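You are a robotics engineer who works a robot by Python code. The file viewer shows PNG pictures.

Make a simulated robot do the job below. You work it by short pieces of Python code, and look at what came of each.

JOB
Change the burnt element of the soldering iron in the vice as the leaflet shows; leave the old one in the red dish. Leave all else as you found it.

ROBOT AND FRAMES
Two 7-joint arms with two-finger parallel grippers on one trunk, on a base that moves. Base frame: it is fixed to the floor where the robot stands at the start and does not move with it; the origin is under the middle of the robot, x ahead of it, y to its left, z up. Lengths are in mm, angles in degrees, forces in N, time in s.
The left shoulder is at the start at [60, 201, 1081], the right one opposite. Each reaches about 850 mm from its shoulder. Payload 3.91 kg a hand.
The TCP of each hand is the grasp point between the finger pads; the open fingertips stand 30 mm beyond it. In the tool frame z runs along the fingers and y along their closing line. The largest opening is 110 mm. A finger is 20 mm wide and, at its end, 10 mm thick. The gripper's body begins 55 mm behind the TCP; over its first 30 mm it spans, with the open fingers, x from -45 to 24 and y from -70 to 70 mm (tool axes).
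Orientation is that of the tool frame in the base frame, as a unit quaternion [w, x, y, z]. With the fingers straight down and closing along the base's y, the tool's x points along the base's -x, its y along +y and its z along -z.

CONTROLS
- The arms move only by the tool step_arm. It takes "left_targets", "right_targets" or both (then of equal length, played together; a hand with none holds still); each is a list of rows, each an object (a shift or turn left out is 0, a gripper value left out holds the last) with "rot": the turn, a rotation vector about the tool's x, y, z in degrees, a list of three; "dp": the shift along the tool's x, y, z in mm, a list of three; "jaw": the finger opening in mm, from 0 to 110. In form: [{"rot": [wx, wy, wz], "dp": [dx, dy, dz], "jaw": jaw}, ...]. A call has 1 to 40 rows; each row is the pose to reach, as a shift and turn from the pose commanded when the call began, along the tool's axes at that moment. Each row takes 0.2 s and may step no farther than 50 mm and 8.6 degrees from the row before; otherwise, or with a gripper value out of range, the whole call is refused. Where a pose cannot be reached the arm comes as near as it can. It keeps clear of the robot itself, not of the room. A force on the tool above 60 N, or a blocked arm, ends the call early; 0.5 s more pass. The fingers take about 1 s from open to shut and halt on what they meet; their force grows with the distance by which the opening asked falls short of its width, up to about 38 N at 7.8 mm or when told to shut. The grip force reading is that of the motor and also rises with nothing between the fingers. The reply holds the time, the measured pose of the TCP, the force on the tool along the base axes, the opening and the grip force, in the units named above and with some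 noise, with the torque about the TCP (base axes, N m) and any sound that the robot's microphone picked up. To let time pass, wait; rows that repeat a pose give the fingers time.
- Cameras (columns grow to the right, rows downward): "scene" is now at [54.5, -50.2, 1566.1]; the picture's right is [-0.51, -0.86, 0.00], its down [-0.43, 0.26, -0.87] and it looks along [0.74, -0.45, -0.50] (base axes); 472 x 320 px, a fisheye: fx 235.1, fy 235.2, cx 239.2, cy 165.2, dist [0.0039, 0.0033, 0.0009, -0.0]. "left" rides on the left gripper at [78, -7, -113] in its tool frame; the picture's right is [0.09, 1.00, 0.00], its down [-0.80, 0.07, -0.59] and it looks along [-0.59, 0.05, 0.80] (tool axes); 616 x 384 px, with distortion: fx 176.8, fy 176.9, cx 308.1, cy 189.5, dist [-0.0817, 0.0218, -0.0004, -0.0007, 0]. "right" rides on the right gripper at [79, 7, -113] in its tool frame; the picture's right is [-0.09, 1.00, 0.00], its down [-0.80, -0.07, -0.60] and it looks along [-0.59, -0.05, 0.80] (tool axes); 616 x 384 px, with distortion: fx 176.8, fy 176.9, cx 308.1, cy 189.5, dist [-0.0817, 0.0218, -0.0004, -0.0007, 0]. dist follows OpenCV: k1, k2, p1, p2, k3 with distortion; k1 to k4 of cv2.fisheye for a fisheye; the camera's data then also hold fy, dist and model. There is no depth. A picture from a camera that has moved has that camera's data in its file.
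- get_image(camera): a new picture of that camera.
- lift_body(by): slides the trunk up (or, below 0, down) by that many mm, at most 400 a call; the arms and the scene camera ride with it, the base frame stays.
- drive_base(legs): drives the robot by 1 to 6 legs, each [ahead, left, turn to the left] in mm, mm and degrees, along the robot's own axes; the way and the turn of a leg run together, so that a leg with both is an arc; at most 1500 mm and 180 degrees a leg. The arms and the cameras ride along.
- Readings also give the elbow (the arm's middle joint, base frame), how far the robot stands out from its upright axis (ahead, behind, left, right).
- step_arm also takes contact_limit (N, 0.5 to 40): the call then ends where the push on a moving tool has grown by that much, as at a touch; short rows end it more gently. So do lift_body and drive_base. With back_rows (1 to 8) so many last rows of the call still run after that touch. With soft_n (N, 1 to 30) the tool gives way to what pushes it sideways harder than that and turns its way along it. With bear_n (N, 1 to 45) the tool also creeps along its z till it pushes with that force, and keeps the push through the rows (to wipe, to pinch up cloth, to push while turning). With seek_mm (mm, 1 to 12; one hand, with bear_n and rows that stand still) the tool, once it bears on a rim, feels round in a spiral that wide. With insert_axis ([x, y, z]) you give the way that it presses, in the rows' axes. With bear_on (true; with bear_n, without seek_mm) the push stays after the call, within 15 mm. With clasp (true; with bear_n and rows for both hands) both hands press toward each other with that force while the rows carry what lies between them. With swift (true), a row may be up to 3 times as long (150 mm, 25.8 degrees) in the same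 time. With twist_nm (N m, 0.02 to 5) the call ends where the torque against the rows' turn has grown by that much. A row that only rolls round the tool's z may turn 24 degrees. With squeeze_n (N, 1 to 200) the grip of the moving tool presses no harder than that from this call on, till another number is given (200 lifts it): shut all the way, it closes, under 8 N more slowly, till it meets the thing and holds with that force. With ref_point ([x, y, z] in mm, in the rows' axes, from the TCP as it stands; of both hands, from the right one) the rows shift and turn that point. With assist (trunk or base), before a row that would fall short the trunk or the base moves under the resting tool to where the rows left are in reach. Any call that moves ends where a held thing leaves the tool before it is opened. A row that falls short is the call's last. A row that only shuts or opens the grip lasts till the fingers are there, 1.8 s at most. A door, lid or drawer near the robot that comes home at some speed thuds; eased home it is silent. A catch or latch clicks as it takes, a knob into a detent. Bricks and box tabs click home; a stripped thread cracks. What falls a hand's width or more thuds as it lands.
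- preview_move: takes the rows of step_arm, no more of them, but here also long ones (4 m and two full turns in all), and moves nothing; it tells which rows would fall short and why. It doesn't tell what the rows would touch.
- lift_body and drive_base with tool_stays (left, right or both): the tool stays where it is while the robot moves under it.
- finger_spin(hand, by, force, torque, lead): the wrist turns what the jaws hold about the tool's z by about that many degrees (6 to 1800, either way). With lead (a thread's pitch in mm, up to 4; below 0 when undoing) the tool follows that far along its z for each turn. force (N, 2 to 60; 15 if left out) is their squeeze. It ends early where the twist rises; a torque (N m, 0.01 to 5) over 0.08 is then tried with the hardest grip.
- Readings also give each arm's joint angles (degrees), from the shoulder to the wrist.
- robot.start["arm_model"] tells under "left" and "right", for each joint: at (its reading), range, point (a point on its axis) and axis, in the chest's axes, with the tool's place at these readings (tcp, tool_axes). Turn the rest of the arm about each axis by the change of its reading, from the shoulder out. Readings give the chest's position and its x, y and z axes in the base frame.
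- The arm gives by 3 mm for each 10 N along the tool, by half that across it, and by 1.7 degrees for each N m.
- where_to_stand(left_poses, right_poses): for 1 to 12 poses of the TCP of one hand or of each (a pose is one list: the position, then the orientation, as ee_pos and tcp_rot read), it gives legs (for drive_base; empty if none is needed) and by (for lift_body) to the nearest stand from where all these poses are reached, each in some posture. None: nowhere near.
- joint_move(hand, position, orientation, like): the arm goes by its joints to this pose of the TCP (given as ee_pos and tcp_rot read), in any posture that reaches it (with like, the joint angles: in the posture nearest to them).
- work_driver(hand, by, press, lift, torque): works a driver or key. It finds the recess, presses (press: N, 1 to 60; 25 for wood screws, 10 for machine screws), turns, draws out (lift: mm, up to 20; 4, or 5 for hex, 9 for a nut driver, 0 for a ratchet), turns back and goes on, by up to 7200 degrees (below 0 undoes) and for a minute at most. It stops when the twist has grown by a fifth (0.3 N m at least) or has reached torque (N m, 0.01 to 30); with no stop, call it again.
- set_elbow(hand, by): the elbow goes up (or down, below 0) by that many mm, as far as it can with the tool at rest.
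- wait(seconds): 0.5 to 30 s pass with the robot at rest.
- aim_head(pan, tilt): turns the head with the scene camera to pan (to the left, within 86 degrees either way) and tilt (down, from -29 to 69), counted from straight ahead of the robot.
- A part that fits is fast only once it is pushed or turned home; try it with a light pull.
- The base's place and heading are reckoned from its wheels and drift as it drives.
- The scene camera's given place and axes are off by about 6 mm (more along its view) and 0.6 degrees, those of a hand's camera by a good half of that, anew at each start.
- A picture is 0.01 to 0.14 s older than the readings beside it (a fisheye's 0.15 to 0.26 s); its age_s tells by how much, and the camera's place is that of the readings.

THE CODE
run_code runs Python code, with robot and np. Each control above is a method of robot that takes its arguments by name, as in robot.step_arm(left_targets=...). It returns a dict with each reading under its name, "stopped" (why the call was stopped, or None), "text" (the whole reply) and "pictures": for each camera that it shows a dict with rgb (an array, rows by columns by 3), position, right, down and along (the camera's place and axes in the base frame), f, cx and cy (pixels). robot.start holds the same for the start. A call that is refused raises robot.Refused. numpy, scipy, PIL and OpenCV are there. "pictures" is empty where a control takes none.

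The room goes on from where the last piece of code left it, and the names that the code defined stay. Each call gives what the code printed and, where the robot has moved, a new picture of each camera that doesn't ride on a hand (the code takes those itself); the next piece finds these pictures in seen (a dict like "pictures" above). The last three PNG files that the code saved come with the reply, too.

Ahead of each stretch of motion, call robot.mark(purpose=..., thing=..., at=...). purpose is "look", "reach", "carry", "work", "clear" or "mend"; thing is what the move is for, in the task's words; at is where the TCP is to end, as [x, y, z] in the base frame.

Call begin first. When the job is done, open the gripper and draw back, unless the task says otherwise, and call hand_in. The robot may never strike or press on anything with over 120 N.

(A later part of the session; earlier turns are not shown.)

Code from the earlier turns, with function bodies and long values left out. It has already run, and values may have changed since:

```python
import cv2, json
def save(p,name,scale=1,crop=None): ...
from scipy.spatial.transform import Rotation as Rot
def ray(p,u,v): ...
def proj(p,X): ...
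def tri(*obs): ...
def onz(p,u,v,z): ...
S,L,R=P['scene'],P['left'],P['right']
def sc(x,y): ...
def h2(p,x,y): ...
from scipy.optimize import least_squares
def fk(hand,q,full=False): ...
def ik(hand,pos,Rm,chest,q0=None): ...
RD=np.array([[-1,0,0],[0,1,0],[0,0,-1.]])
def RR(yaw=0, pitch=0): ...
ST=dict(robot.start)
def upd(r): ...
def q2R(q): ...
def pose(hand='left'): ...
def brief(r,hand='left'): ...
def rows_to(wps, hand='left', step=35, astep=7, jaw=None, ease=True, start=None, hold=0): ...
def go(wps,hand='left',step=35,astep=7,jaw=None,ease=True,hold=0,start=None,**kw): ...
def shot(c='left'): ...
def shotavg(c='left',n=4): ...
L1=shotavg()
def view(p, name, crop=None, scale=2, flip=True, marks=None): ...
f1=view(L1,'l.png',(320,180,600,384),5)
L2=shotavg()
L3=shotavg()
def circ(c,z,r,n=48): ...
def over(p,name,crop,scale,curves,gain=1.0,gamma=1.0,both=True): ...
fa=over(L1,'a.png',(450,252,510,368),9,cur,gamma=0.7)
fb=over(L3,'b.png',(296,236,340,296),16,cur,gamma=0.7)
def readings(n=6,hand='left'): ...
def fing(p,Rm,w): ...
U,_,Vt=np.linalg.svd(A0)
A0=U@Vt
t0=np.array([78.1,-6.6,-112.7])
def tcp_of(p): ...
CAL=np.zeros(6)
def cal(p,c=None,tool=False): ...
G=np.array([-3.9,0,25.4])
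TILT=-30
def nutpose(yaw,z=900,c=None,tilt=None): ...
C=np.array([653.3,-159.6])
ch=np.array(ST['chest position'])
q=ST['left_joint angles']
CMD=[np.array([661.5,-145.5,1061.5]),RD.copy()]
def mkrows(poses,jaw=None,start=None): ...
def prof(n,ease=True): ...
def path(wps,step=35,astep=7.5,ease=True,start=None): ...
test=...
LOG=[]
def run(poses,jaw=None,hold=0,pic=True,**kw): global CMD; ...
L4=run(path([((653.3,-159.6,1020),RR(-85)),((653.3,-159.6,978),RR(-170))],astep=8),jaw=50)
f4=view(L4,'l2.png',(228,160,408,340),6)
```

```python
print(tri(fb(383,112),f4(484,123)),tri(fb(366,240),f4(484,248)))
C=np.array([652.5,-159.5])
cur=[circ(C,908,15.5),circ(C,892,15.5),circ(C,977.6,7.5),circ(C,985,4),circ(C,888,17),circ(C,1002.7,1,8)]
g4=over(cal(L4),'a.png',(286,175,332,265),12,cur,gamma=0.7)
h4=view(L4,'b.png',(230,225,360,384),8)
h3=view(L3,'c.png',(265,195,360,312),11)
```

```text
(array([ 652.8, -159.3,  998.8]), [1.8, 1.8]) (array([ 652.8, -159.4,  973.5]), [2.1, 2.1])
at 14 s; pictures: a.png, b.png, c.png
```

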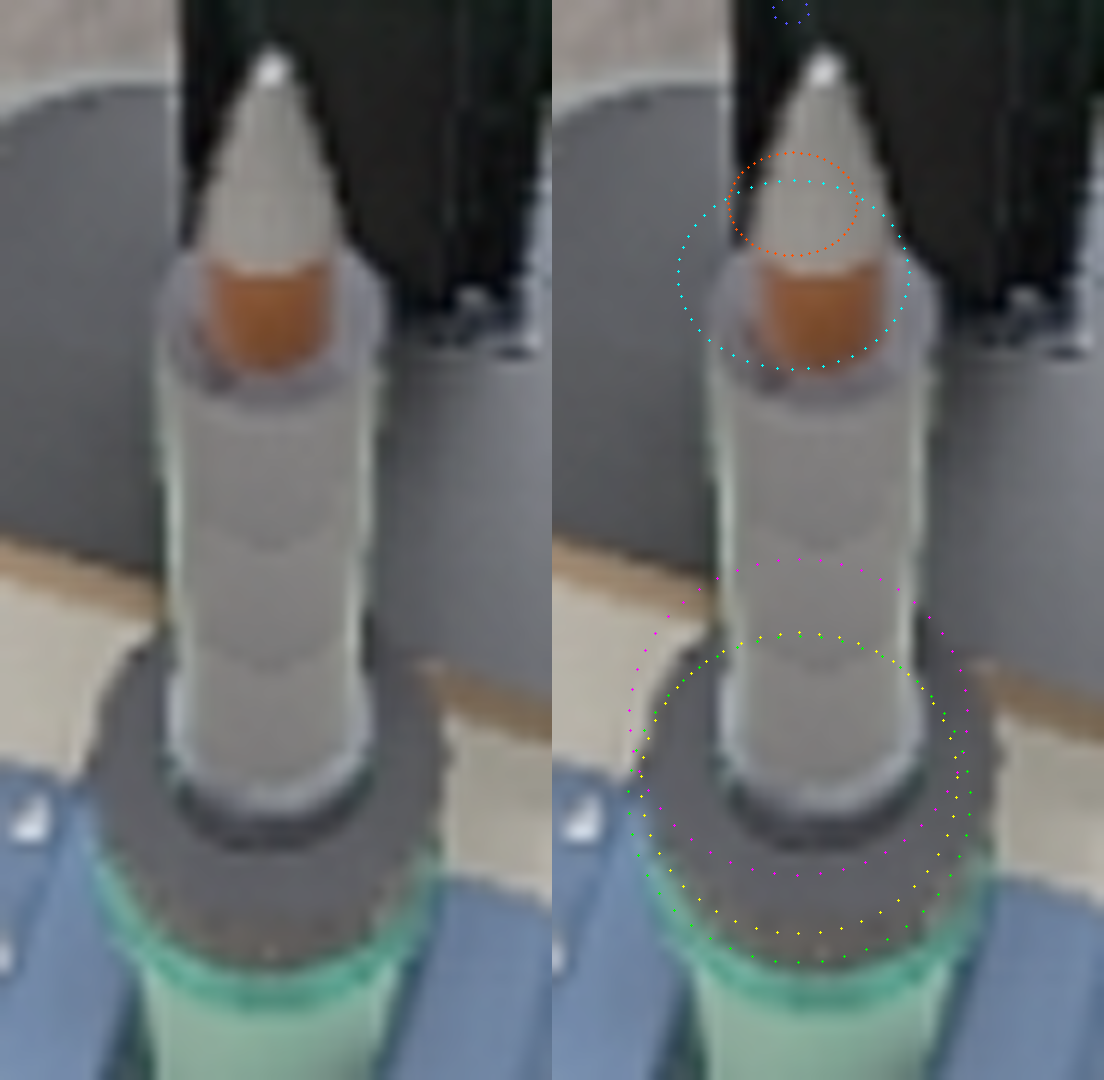

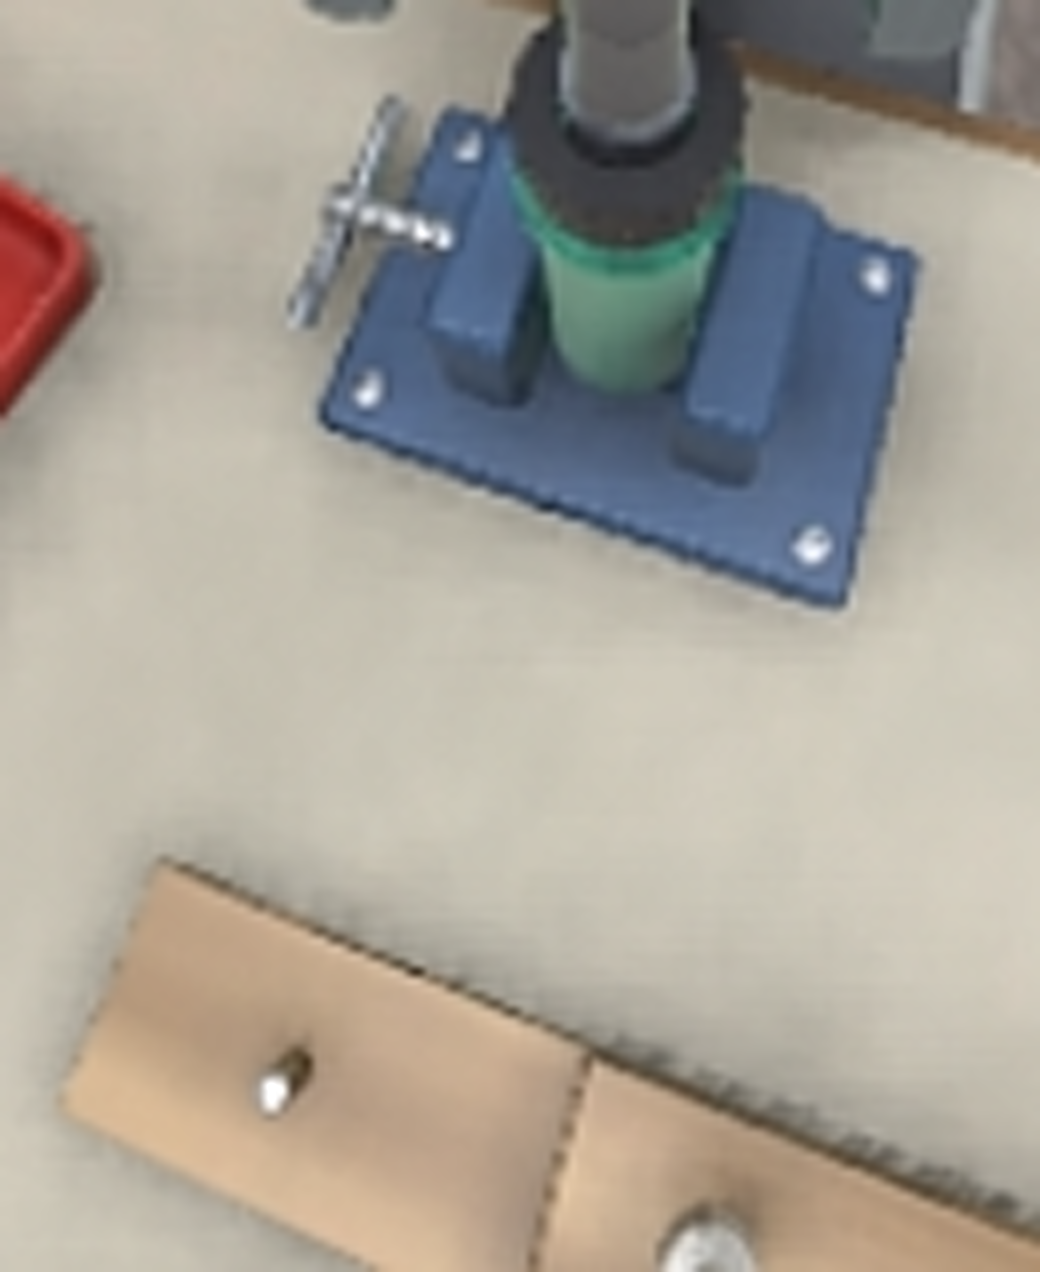

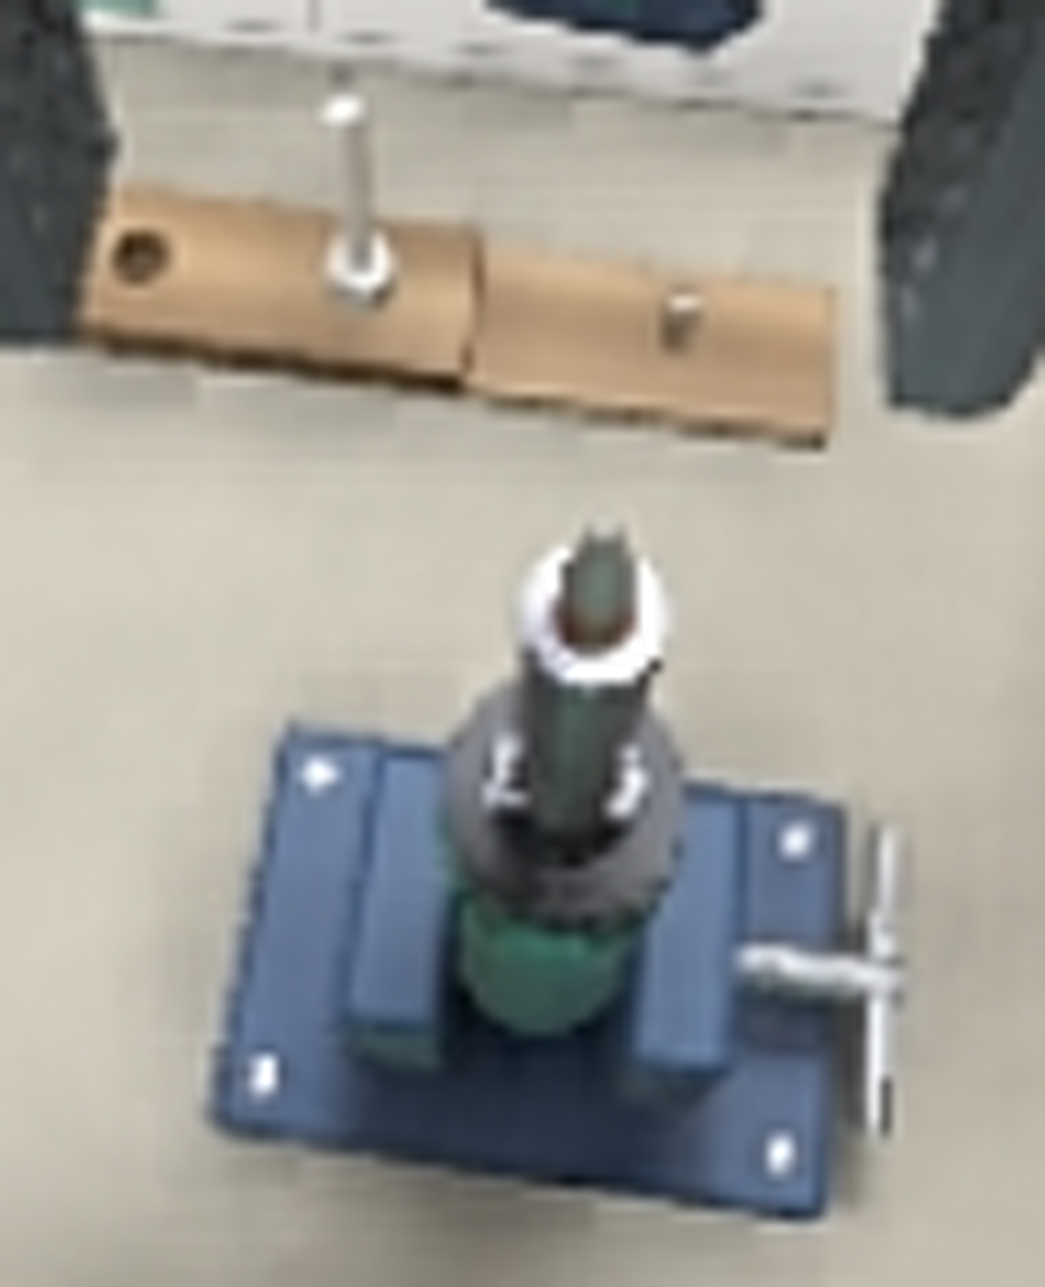

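```python
def mk(p,crop,scale):
    H,W=p['rgb'].shape[:2]
    return lambda x,y:(p,W-1-((x+.5)/scale-.5+crop[0]),H-1-((y+.5)/scale-.5+crop[1]))
F2={n:mk(p,(0,0),2) for n,p in dict(L1=L1,L3=L3,L4=L4).items()}
g4=mk(L4,(286,175),12)
OBS=[]
def ob(name,*os,s=0.4):
    for o in os: OBS.append((name,o[0],o[1],o[2],s))
ob('tip',fa(403,86),fb(383,114),g4(271,68))
ob('sleevetop',fa(366,242),fb(366,238),g4(272,315))
ob('nuttop',fa(272,654),fb(326,497),g4(266,752),s=0.6)
ob('sFL',h3(319,773),h4(812,546),f1(492,932),s=0.6)
ob('sFR',h3(795,841),h4(367,390),s=0.6)
ob('sNL',h3(263,1075),h4(876,275),s=0.6)
ob('sNR',h3(780,1154),h4(467,148),s=0.6)
ob('pegtop',h3(684,304),h4(272,1093),f1(528,667))
ob('pegbase',h3(676,338),h4(296,1062),f1(519,704),s=0.6)
ob('plateNR',h3(827,433),h4(161,860),f1(624,755),s=0.5)
ob('plateFR',h3(834,288),h4(62,1106),f1(577,680),s=0.5)
ob('blockNR',h3(468,368),h4(592,1060),f1(433,712),s=0.6)
ob('foot',h3(361,260),h4(708,1266),f1(367,655),s=0.6)
ob('elemtop',h3(343,110),f1(388,537))
ob('hole',h3(140,256),f1(250,660))
ob('tabNL',F2['L3'](413,609),F2['L4'](864,526),s=0.7)
ob('tabNR',F2['L3'](889,686),F2['L4'](425,397),s=0.7)
ob('tbarF',h3(889,832),h4(299,320),s=0.7)
ob('tbarN',h3(877,1128),h4(394,103),s=0.7)
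FO=[]
for p,ff,w,pts in[(L3,mk(L3,(255,195),14),63.8,[(-1,1,288,180),(1,1,240,433),(-1,-1,1260,245),(1,-1,1268,518)]),(L2,mk(L2,(230,195),9),110,[(-1,1,195,105),(1,1,148,260),(-1,-1,1243,205),(1,-1,1282,350)])]:
    for sx,sy,x,y in pts: FO.append((p,sx,sy,w)+ff(x,y)[1:])
def BA(verbose=True):
    global CAL,PT
    names=sorted(set(o[0] for o in OBS));views=[]
    for o in OBS:
        if not any(o[1] is v for v in views): views.append(o[1])
    vi=[[o[1] is v for v in views].index(True) for o in OBS]
    X0=np.array([tri(*[(cal(o[1]),o[2],o[3]) for o in OBS if o[0]==n])[0] for n in names])
    nv=len(views)
    def res(x):
        c=x[:6];fp=x[6:9];dv=x[9:9+6*nv].reshape(nv,6);X=x[9+6*nv:].reshape(-1,3);out=[]
        cams=[]
        for v,d in zip(views,dv):
            q=cal(v,c);Rm=Rot.from_rotvec(np.radians(d[3:])).as_matrix()
            q.update(position=q['position']+d[:3],right=Rm@q['right'],down=Rm@q['down'],along=Rm@q['along']);cams.append(q)
        for o,k in zip(OBS,vi): out+=list((proj(cams[k],X[names.index(o[0])])[0]-o[2:4])/o[4])
        for p,sx,sy,w,u,v in FO: out+=list((proj(cal(p,c,True),[sx*(10+fp[0]),sy*(w/2+fp[1]),30+fp[2]])[0]-(u,v))/0.8)
        out+=list(c/[2,2,2,.25,.25,.25])+list(fp/[1,1,.7])
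        for v,d in zip(views,dv): out+=list(d/([3,3,.7,.08,.08,.3] if v is L1 else [.4,.4,.4,.04,.04,.04]))
        return np.array(out)
    s=least_squares(res,np.r_[CAL,np.zeros(3+6*nv),X0.ravel()],loss='soft_l1',f_scale=2)
    cov=np.linalg.inv(s.jac.T@s.jac);sd=np.sqrt(np.diag(cov))
    CAL=s.x[:6];PT=dict(zip(names,s.x[9+6*nv:].reshape(-1,3)))
    print('CAL',CAL.round(2),sd[:6].round(2),'fing',s.x[6:9].round(2),'rms',np.sqrt(np.mean(s.fun**2)).round(2))
    print(s.x[9:9+6*nv].reshape(nv,6).round(2))
    for i,n in enumerate(names): print(n,PT[n].round(1),sd[9+6*nv+3*i:][:3].round(1),[np.round(s.fun[2*k:2*k+2]*o[4],1).tolist() for k,o in enumerate(OBS) if o[0]==n])
BA()
```

```text
CAL [-1.65  0.97  0.43 -0.23 -0.17  0.04] [0.94 0.41 1.26 0.07 0.14 0.18] fing [-0.68  0.57 -0.15] rms 0.54
[[-0.2   0.26 -0.3   0.01  0.03  0.04]
 [ 0.04  0.39  0.11  0.02 -0.01  0.  ]
 [-0.03 -0.4  -0.01 -0.01  0.    0.  ]]
blockNR [ 768.7 -134.5  791.2] [1.2 0.8 3. ] [[0.6, -0.1], [0.2, -0.1], [-0.3, -0.1]]
elemtop [ 787.4 -110.5  861.8] [1.7 0.9 2.4] [[0.0, 0.1], [-0.0, -0.1]]
foot [ 785.1 -111.6  803.2] [1.4 0.8 3. ] [[-0.0, -0.6], [-0.2, -0.4], [-0.7, -0.1]]
hole [789.8 -60.5 791.9] [1.9 1.1 3. ] [[0.1, 0.1], [-0.1, -0.1]]
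nuttop [ 653.5 -159.5  907.4] [0.6 0.6 1.6] [[0.8, -0.0], [-0.3, -0.2], [0.2, 0.5]]
pegbase [ 782.9 -181.   785. ] [1.4 1.  3.2] [[-0.1, -0.1], [-0.1, -0.1], [-0.2, -0.0]]
pegtop [ 783.8 -181.1  803.3] [1.2 0.8 2.7] [[-0.0, 0.7], [0.1, 0.2], [0.2, -0.2]]
plateFR [ 798.5 -216.1  785.4] [1.4 1.2 3.1] [[-0.0, 0.2], [0.0, 0.1], [0.2, -0.0]]
plateNR [ 764.1 -215.1  781.4] [1.1 1.1 2.9] [[-0.3, -0.3], [-0.1, -0.1], [0.1, 0.1]]
sFL [ 683.8 -114.2  786.9] [0.8 0.8 2.6] [[0.1, 0.3], [-0.0, 0.0], [-0.1, -0.1]]
sFR [ 678.8 -206.9  784.8] [0.8 1.2 4.5] [[-0.2, 0.0], [-0.2, -0.0]]
sNL [ 629.5 -111.1  787.4] [1.  1.  4.2] [[0.1, 0.0], [0.1, 0.0]]
sNR [ 624.8 -203.4  786.3] [1.  1.1 4.2] [[-0.0, 0.0], [-0.0, -0.0]]
sleevetop [ 653.8 -158.9  977.7] [0.5 0.4 1.1] [[-0.0, 0.2], [0.2, -0.2], [0.2, -0.1]]
tabNL [591.7  53.2 772.6] [1.4 2.9 4.8] [[0.4, 0.2], [0.4, 0.0]]
tabNR [ 568.7 -402.3  774.9] [1.6 3.4 5. ] [[-0.1, 0.1], [-0.2, -0.0]]
tbarF [ 674.8 -218.6  812.2] [0.9 1.4 4.4] [[0.4, -0.1], [0.3, 0.0]]
tbarN [ 627.5 -216.4  810. ] [1.1 1.3 4.1] [[-0.0, 0.0], [-0.0, -0.0]]
tip [ 654.1 -158.8 1002.1] [0.5 0.4 1. ] [[-0.1, -0.1], [0.1, 0.1], [0.0, 0.0]]
at 14 s; pictures: none, as the robot has not moved
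```

```python
C=np.array([653.8,-159.0])
cur=[circ(C,907.4,15.5),circ(C,892,15.5),circ(C,977.7,7.5),circ(C,985,4),circ(C,887,17.5),circ(C,907.4,9.5)]
_=over(cal(L4),'a.png',(286,220,332,270),15,cur,gamma=0.6)
_=over(cal(L1),'b.png',(452,302,502,358),14,cur,gamma=0.6)
```

```text
at 14 s; pictures: a.png, b.png
```

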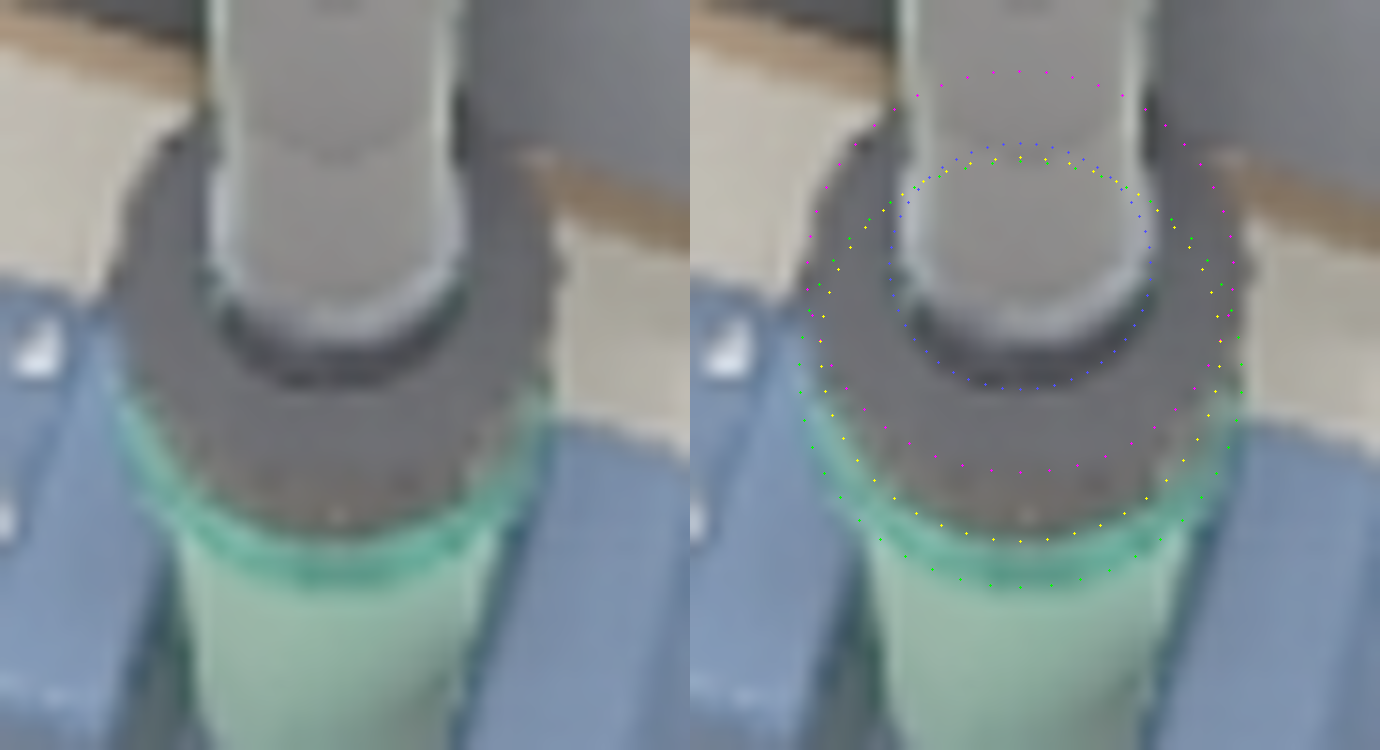

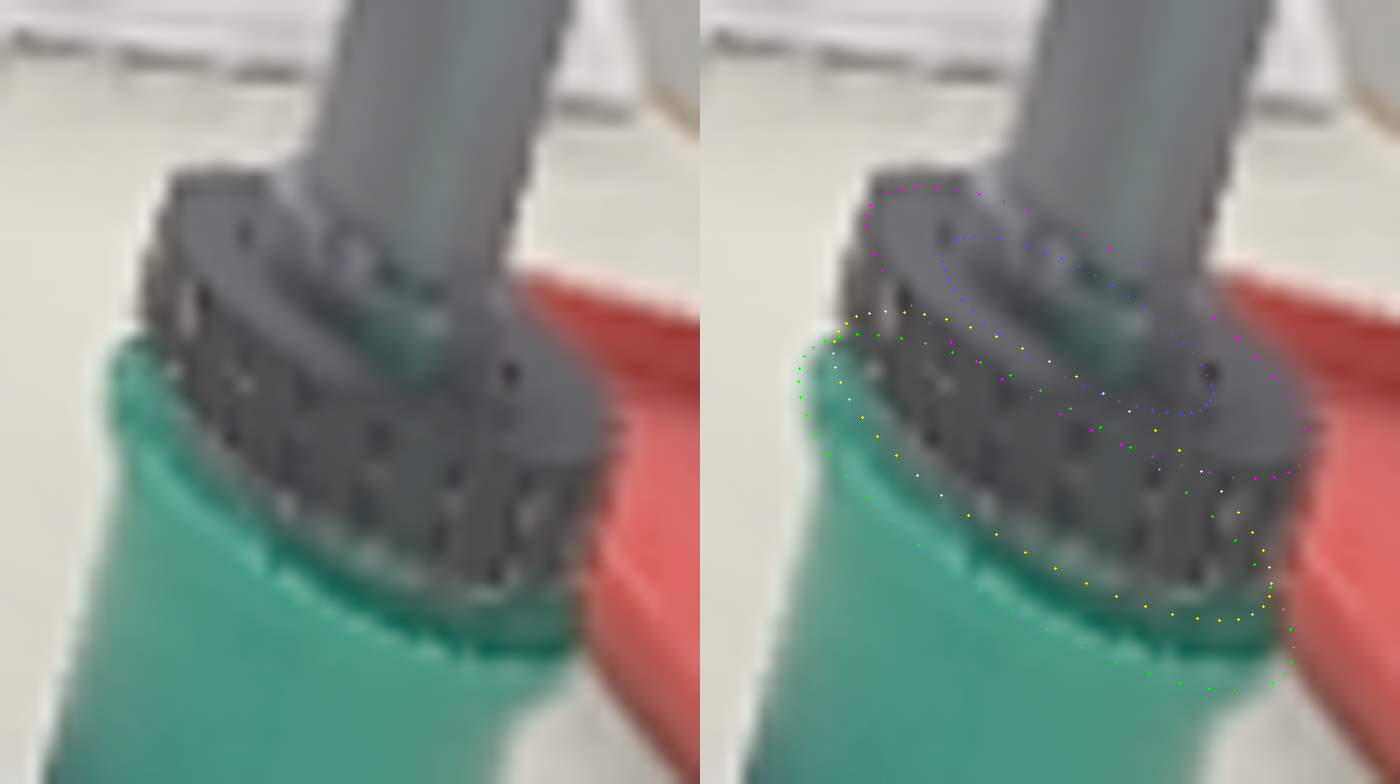

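```python
ZN=901.5
L5=run(path([nutpose(-170,940),nutpose(-170,ZN)],step=14,astep=7),jaw=44)
f=view(L5,'l.png')
_=over(cal(L5),'a.png',(270,195,360,285),8,[circ(C,908.5,15.7),circ(C,977.7,7.5),circ(C,890,17),circ(C,1002,1,8)],gamma=0.7)
```

```text
t 16.5 stop None | pos [ 643.6 -159.7  927. ] rpy [  -0.2   30.  -170.2] F [0.8, -0.5, 0.1] M [0.0, -0.01, -0.03] w 43.3 gf 0.0 q [-22.8, 34.0, 9.5, 133.7, -96.1, 40.4, -54.8]
   > left joints allow a turn about the tool's z of: [120.0, -230.0]
   cam-TCP [ 644.08 -159.78  927.33] err [-0.54  0.84  1.88] rot err [ 0.2   0.06 -0.07]
at 16 s; pictures: scene, l.png, a.png
```

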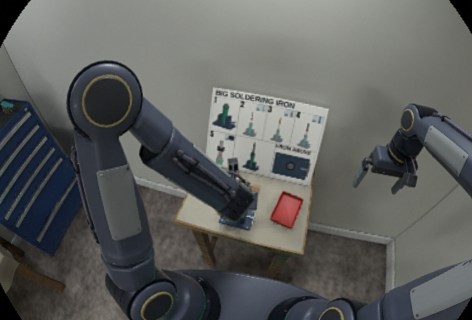

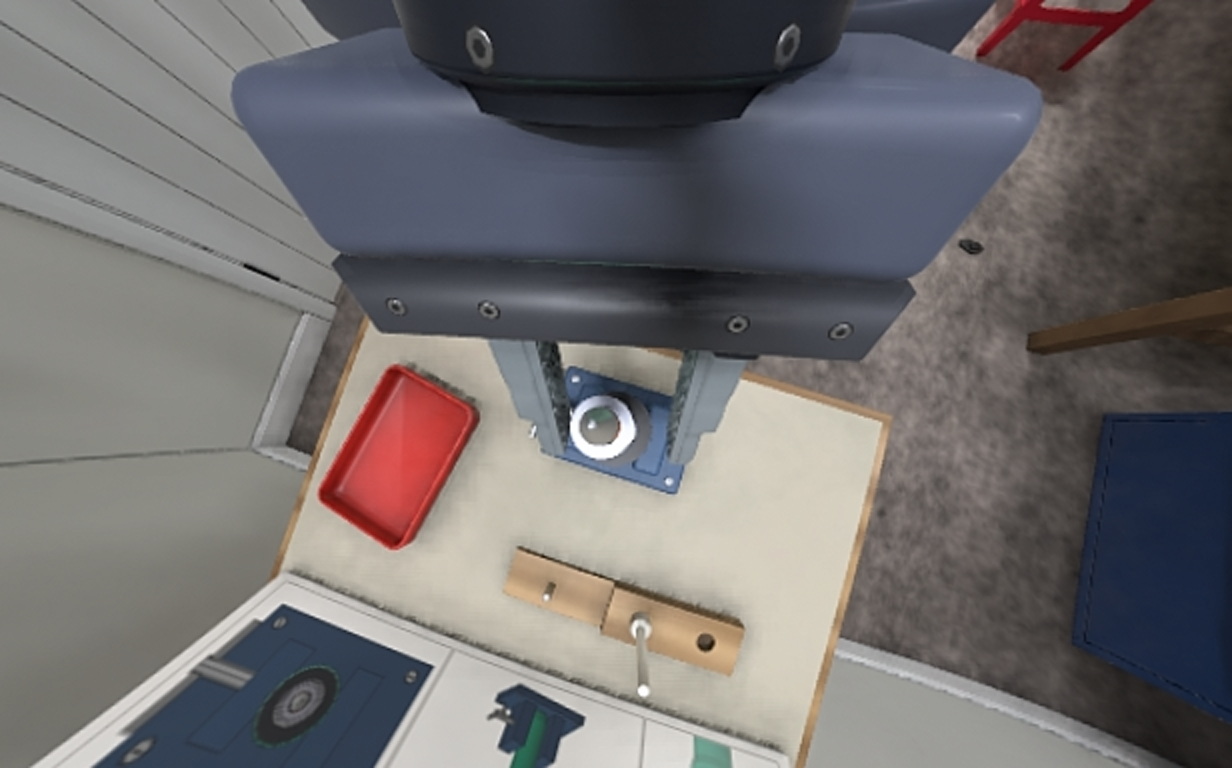

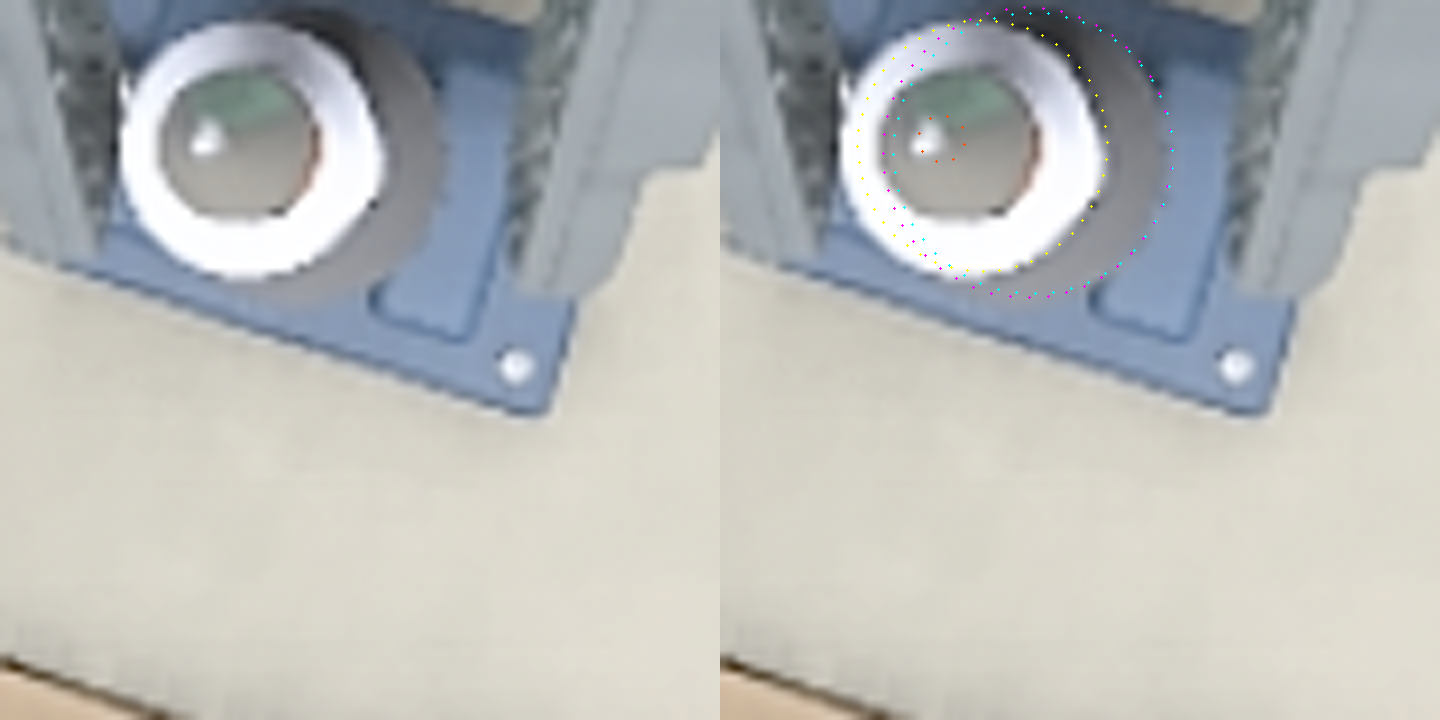

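```python
g5=mk(L5,(270,195),8)
h5=view(L5,'a.png',(245,265,380,355),11)
k5=view(L5,'b.png',(130,170,460,300),4)
```

```text
at 16 s; pictures: a.png, b.png
```

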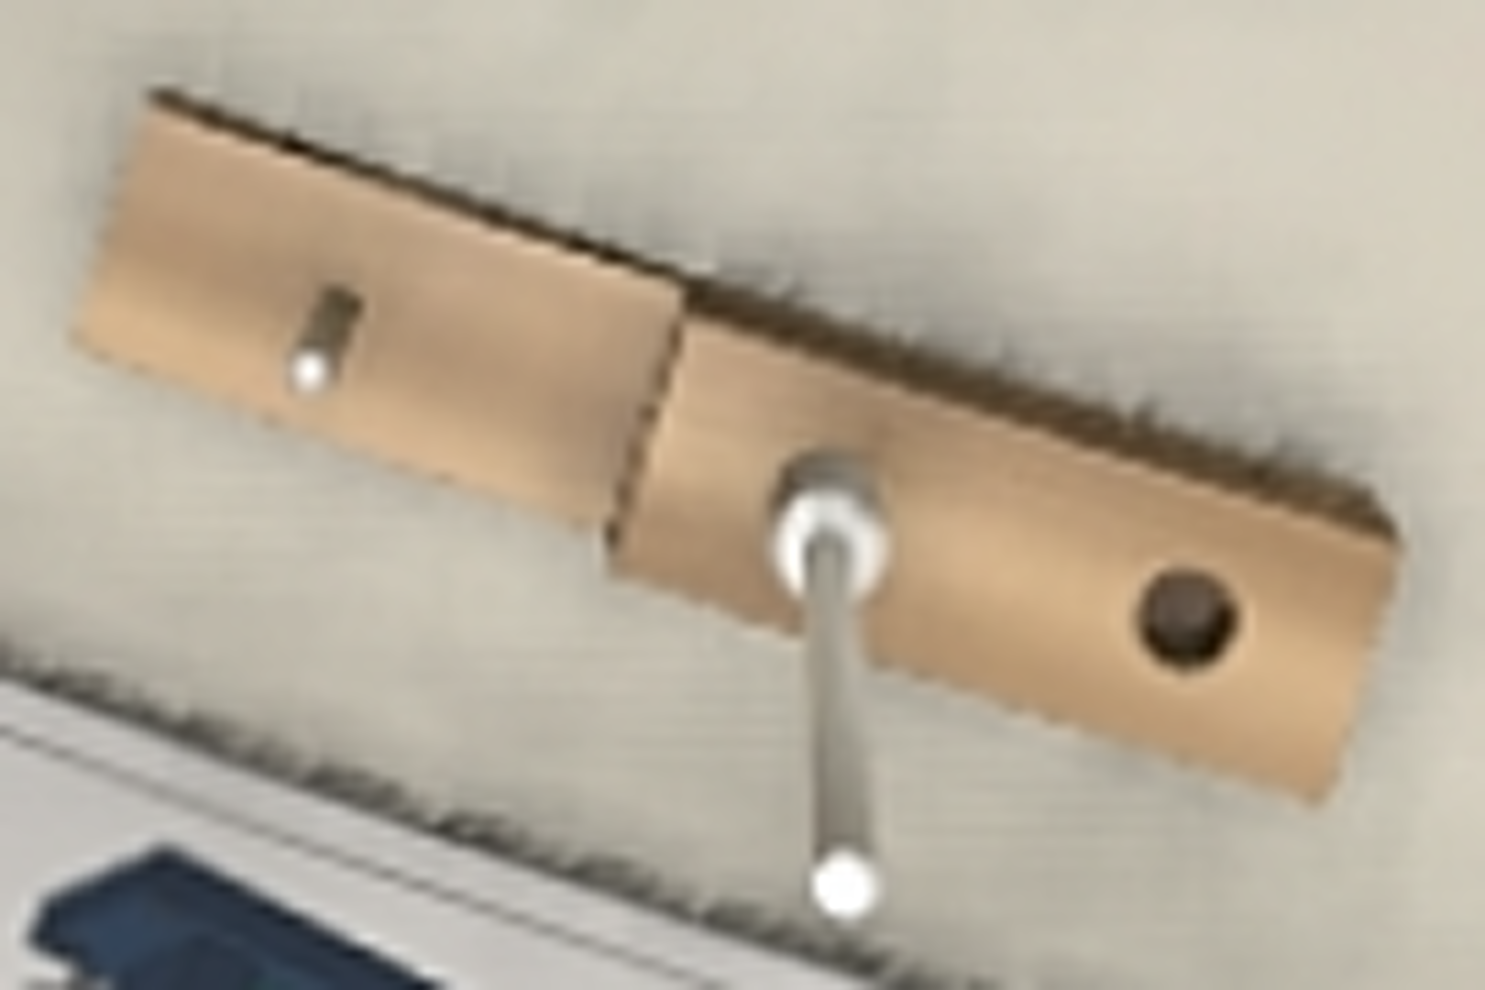

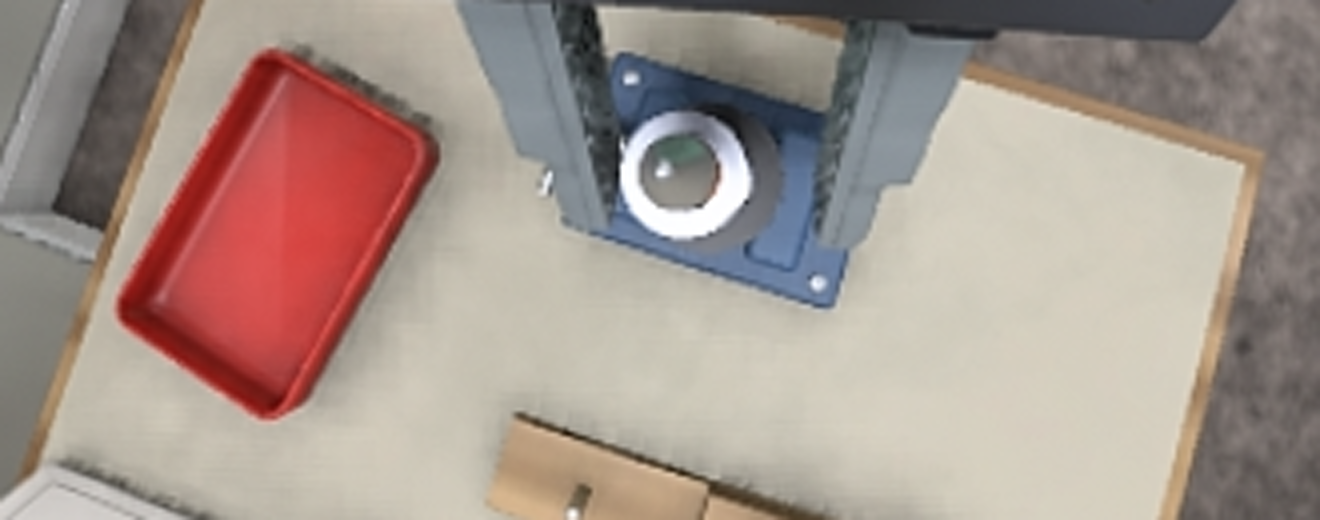

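```python
ob('tip',g5(205,140),s=0.8);ob('sleevetop',g5(252,150),s=0.6)
ob('sFL',g5(516,366));ob('sNR',k5(631,78))
ob('pegtop',h5(310,371));ob('pegbase',h5(338,306),s=0.6)
ob('plateNR',h5(146,103),s=0.5);ob('plateFR',h5(72,343),s=0.5);ob('blockNR',h5(686,316),s=0.6)
ob('foot',h5(830,547));ob('elemtop',h5(844,885));ob('hole',h5(1187,620))
ob('tabNL',k5(1266,155),s=0.7)
BA()
def rad(f,a,b,z):
    A=onz(cal(f(*a)[0]),*f(*a)[1:],z);B=onz(cal(f(*b)[0]),*f(*b)[1:],z);return np.linalg.norm(A-B).round(1)
print('hole d',rad(h5,(1135,620),(1239,620),792),'foot d',rad(h5,(772,547),(889,547),803),'rod d',rad(h5,(812,885),(877,885),862),'peg d',rad(h5,(288,365),(332,375),803))
robot.mark(purpose='work',thing='nut of the soldering iron',at=nutpose(100,903)[0].round().tolist())
p=run([nutpose(-170,ZN-1.2)],jaw=0,hold=3)
```

```text
CAL [-1.79  1.07  0.75 -0.18 -0.23  0.09] [0.65 0.33 1.11 0.06 0.08 0.14] fing [-0.72  0.44 -0.32] rms 0.59
[[ 1.1  -0.87 -0.41  0.    0.03 -0.03]
 [ 0.04  0.26  0.12  0.02 -0.01 -0.  ]
 [ 0.02 -0.8   0.33 -0.02 -0.    0.  ]
 [-0.08  0.37 -0.32  0.01  0.01  0.01]]
blockNR [ 768.  -135.3  793.2] [1.1 0.7 2.4] [[0.6, -0.2], [0.4, -0.1], [-0.3, -0.1], [-0.2, -0.2]]
elemtop [ 787.5 -111.6  863. ] [1.3 0.6 1.8] [[-0.2, 0.2], [0.0, -0.0], [-0.1, 0.1]]
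foot [ 784.3 -112.2  807.2] [1.2 0.7 2.4] [[0.1, -0.3], [-0.3, -0.9], [-0.9, 0.6], [0.0, 0.6]]
hole [789.5 -61.9 793.5] [1.3 0.9 2.2] [[-0.1, 0.1], [-0.1, -0.2], [-0.1, -0.1]]
nuttop [ 653.6 -159.8  908.6] [0.6 0.6 1.3] [[0.8, -0.0], [-0.3, -0.2], [0.2, 0.5]]
pegbase [ 782.1 -181.5  787.2] [1.2 0.8 2.5] [[-0.1, -0.1], [0.1, -0.1], [-0.3, -0.0], [-0.3, -0.1]]
pegtop [ 782.9 -181.4  805.1] [1.1 0.6 2. ] [[0.0, 0.6], [0.1, 0.3], [0.2, -0.3], [-0.0, -0.2]]
plateFR [ 797.5 -216.3  787.6] [1.2 0.9 2.4] [[-0.0, 0.0], [0.3, 0.2], [0.2, -0.1], [-0.2, -0.2]]
plateNR [ 763.5 -215.3  783.8] [1.  0.9 2.3] [[-0.3, -0.3], [0.2, -0.2], [0.1, 0.3], [-0.4, 0.3]]
sFL [ 683.6 -114.7  789. ] [0.6 0.6 2.1] [[0.2, 0.2], [-0.1, 0.1], [-0.2, -0.2], [0.0, -0.1]]
sFR [ 678.7 -206.8  787.2] [0.8 1.1 4.1] [[-0.2, 0.0], [-0.1, -0.0]]
sNL [ 629.9 -111.7  789.8] [0.9 0.9 3.8] [[0.1, 0.0], [0.1, 0.0]]
sNR [ 625.  -203.5  788.7] [0.7 0.9 3.8] [[-0.0, -0.0], [0.1, 0.1], [-0.0, -0.0]]
sleevetop [ 654.  -159.1  978.4] [0.4 0.4 0.9] [[0.1, 0.2], [0.2, -0.1], [0.1, -0.1], [0.2, 0.3]]
tabNL [592.9  50.6 778.5] [1.3 2.7 4.2] [[0.9, 0.6], [-0.2, 0.4], [0.8, 0.0]]
tabNR [ 569.1 -401.1  777.1] [1.3 3.2 4.6] [[-0.1, 0.0], [-0.1, -0.0]]
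tbarF [ 674.7 -218.5  814.2] [0.9 1.4 4. ] [[0.4, -0.1], [0.3, 0.0]]
tbarN [ 627.8 -216.3  812. ] [1.  1.2 3.8] [[0.0, -0.0], [0.0, 0.0]]
tip [ 654.  -159.1 1002.5] [0.4 0.4 0.9] [[-0.1, -0.2], [0.0, 0.0], [0.0, 0.1], [-0.1, -0.4]]
hole d 13.7 foot d 14.9 rod d 6.3 peg d 5.9
t 17.5 stop None | pos [ 644.4 -161.4  923.7] rpy [ 1.000e-01  3.000e+01 -1.704e+02] F [2.8, -3.8, 0.7] M [0.23, 0.03, -0.04] w 30.9 gf 38.1 q [-22.6, 34.4, 9.4, 133.6, -96.7, 40.1, -54.4]
   > left joints allow a turn about the tool's z of: [120.0, -230.0]
   cam-TCP [ 645.86 -159.57  924.57] err [1.24 1.05 0.33] rot err [ 0.06  0.18 -0.25]
at 18 s; pictures: scene
```

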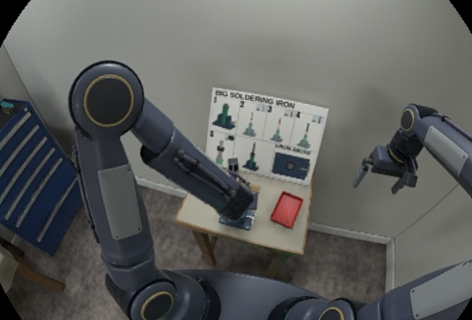

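```python
L6=p
def track(pa,pb,X,h=7):
    ua=proj(cal(pa),X)[0];ub=proj(cal(pb),X)[0]
    ga=cv2.cvtColor(pa['rgb'],cv2.COLOR_RGB2GRAY);gb=cv2.cvtColor(pb['rgb'],cv2.COLOR_RGB2GRAY)
    n,st,er=cv2.calcOpticalFlowPyrLK(ga,gb,np.float32([[ua]]),np.float32([[ub]]),winSize=(2*h+1,2*h+1),maxLevel=0,flags=cv2.OPTFLOW_USE_INITIAL_FLOW)
    return (n[0,0]-ua).round(2),(ub-ua).round(2)
for n in['tip','sleevetop','sFL','pegtop','hole','elemtop','tabNL','plateNR']:
    print(n,*track(L5,L6,PT[n]))
```

```text
tip [20.42  7.8 ] [0.47 6.23]
sleevetop [-3.28  2.7 ] [0.08 4.24]
sFL [-1.44  0.25] [-0.61  0.74]
pegtop [-1.08 -0.44] [-0.09 -0.08]
hole [-1.93 -0.25] [-1.14 -0.21]
elemtop [-2.04 -0.8 ] [-0.86 -0.59]
tabNL [-1.88  0.87] [-1.57  1.35]
plateNR [-1.12 -0.16] [0.08 0.13]
at 18 s; pictures: none, as the robot has not moved
```

```python
def arc(y0,y1,z0,z1,astep=8.3,c=None):
    n=int(np.ceil(abs(y1-y0)/astep+1.35));s=prof(n)
    return [nutpose(y0+(y1-y0)*t,z0+(z1-z0)*t,c) for t in s]
z=ZN-1.2
p=run(arc(-170,-80,z,z+0.5),twist_nm=1.5)
L7=p
f=view(p,'l.png')
```

```text
t 20.4 stop None | pos [ 655.  -168.7  925.1] rpy [ -0.3  29.8 -80.2] F [1.5, -0.2, 0.4] M [0.01, -0.03, -0.07] w 30.9 gf 38.0 q [-27.8, 50.1, 5.7, 100.9, -43.0, 72.7, -17.0]
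   > left joints allow a turn about the tool's z of: [170.0, -260.0]
   cam-TCP [ 653.48 -167.2   925.04] err [-1.94  0.98  0.3 ] rot err [-0.21  0.31 -0.19]
at 20 s; pictures: scene, l.png
```

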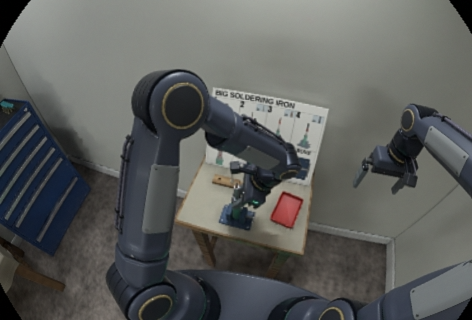

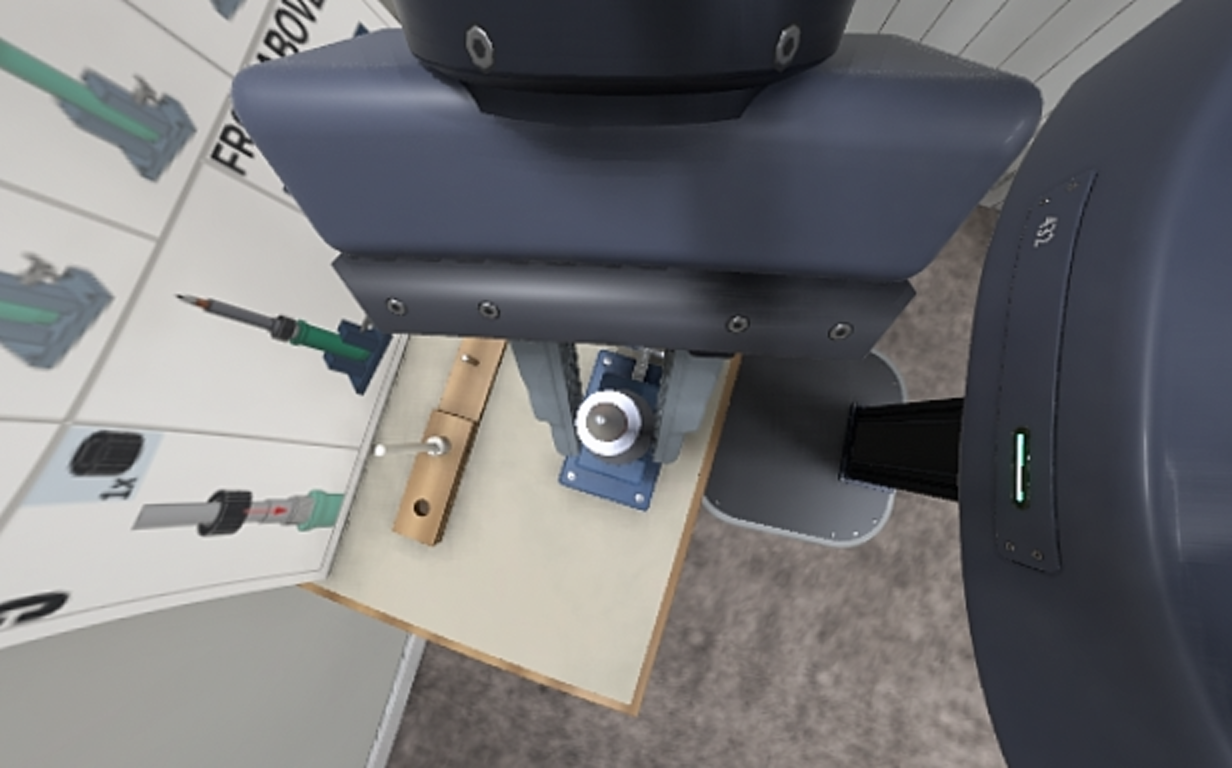

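```python
p=run(arc(-80,100,z+0.5,z+3.0),twist_nm=1.5,hold=2)
L8=p
f=view(p,'l.png')
R8=shotavg('right');_=view(R8,'r.png',(0,190,200,340),6)
```

```text
t 25.7 stop None | pos [ 650.9 -150.8  926.3] rpy [ -0.6  30.2 100.1] F [1.5, -4.6, -7.6] M [0.13, -0.35, -0.02] w 30.9 gf 37.6 q [-11.9, 29.3, -11.4, 123.4, 35.7, 26.2, 68.9]
   > left joints allow a turn about the tool's z of: [330.0, -130.0]
   cam-TCP [ 651.24 -149.22  925.36] err [-0.94  0.6  -1.89] rot err [-0.09 -0.54  0.54]
at 26 s; pictures: scene, l.png, r.png
```

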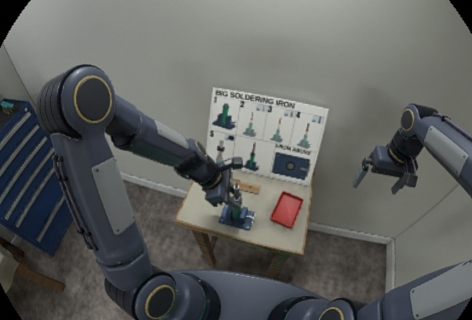

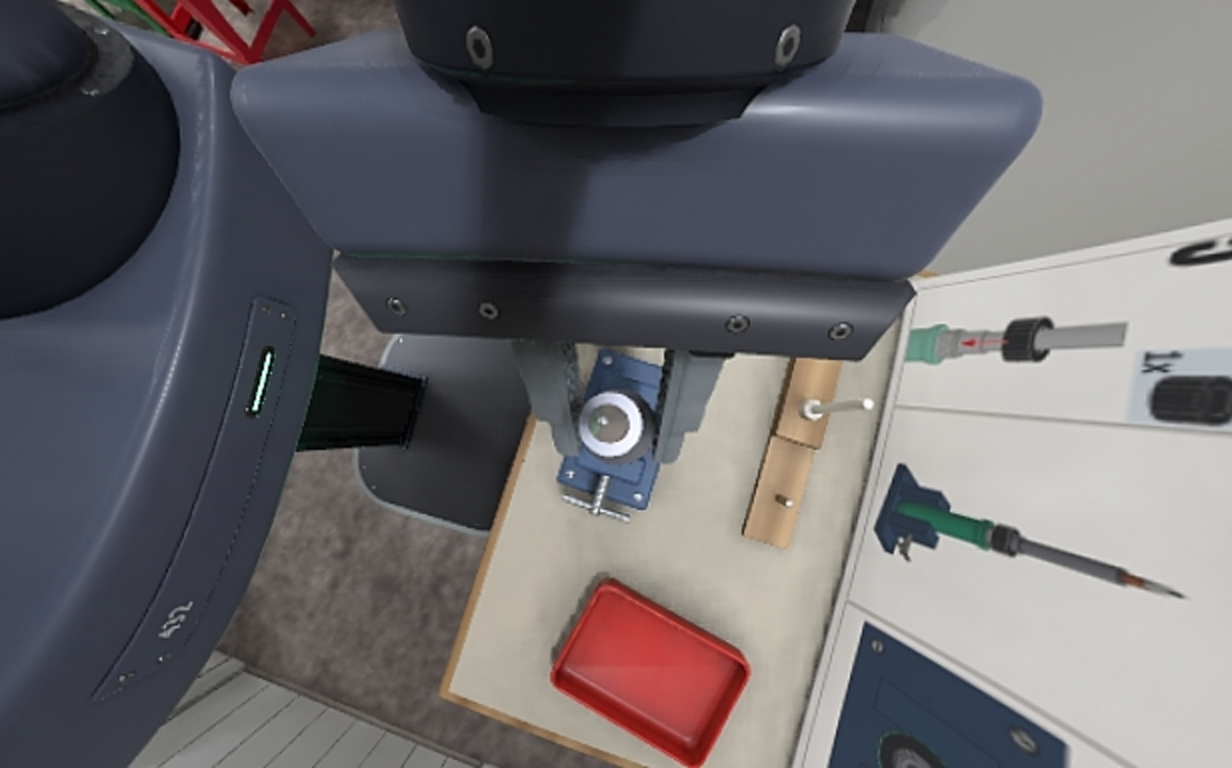

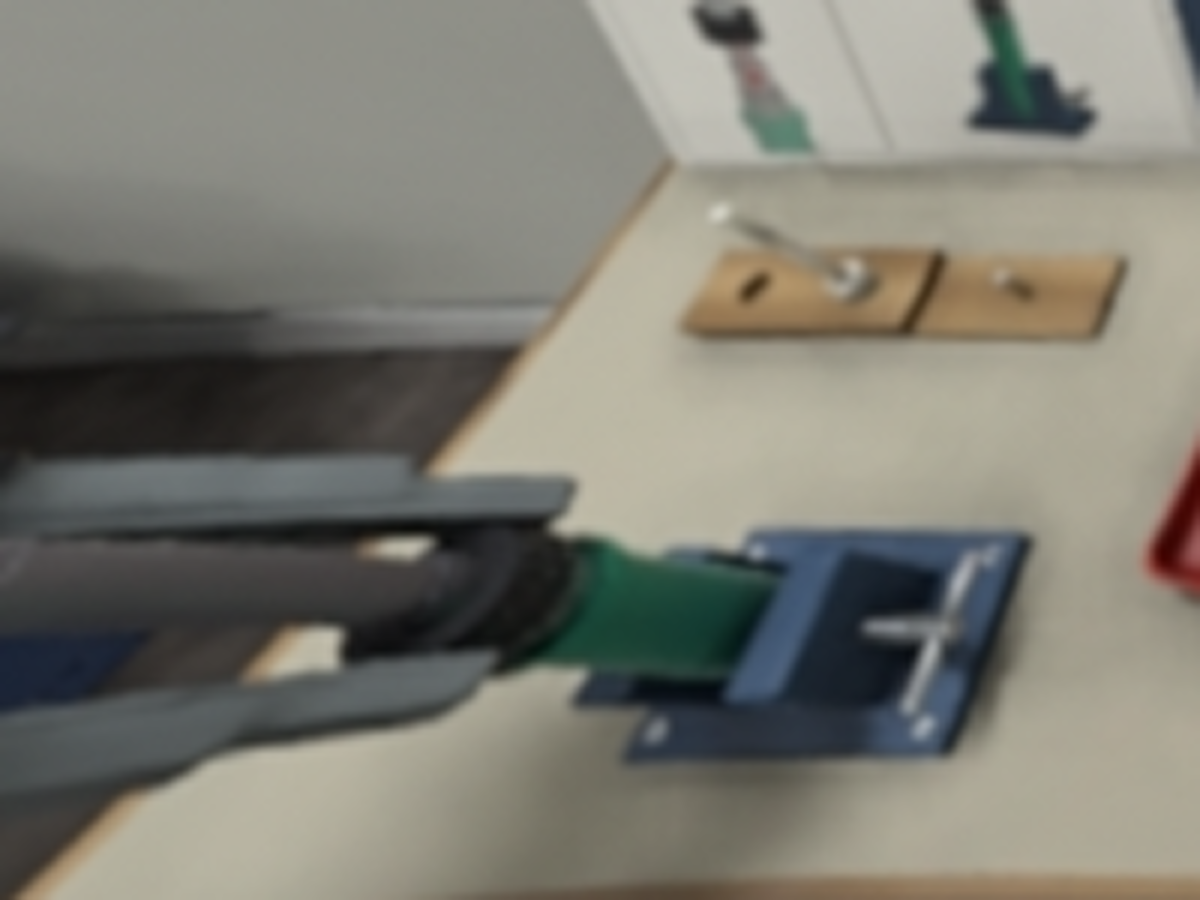

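```python
def regrip(y0,y1,z1,jaw=44):
    zc=(CMD[0]+CMD[1]@G)[2]
    a=arc(y0,y1,zc,z1)
    ps=[(CMD[0].copy(),CMD[1].copy())]+a+[a[-1]]
    return run(ps,jaw=[jaw]*(len(a)+1)+[0])
z=ZN-1.2+1.1
p=regrip(100,-170,z)
L9=p
p=run(arc(-170,100,z,z+2.6),twist_nm=1.5,hold=2)
L10=p
f=view(p,'l.png',(240,160,380,280),6)
```

```text
t 35.5 stop None | pos [ 644.4 -161.   924.6] rpy [  -0.2   30.2 -170.1] F [-1.2, 2.2, -0.4] M [0.09, -0.05, 0.01] w 30.9 gf 38.7 q [-24.7, 34.4, 7.5, 133.4, -96.3, 39.6, -53.8]
   > left joints allow a turn about the tool's z of: [120.0, -230.0]
   cam-TCP [ 646.06 -160.04  925.49] err [1.44 0.57 0.14] rot err [ 0.27 -0.13  0.14]
t 42.7 stop None | pos [ 653.2 -151.1  926.5] rpy [ -0.1  30.  100. ] F [-2.0, -3.6, -1.2] M [0.02, -0.08, -0.01] w 30.9 gf 38.2 q [-12.3, 29.5, -12.0, 122.8, 35.6, 27.4, 68.8]
   > left joints allow a turn about the tool's z of: [330.0, -130.0]
   cam-TCP [ 652.18 -149.65  926.68] err [ 0.    0.17 -1.27] rot err [-0.3  -0.14 -0.04]
at 43 s; pictures: scene, l.png
```

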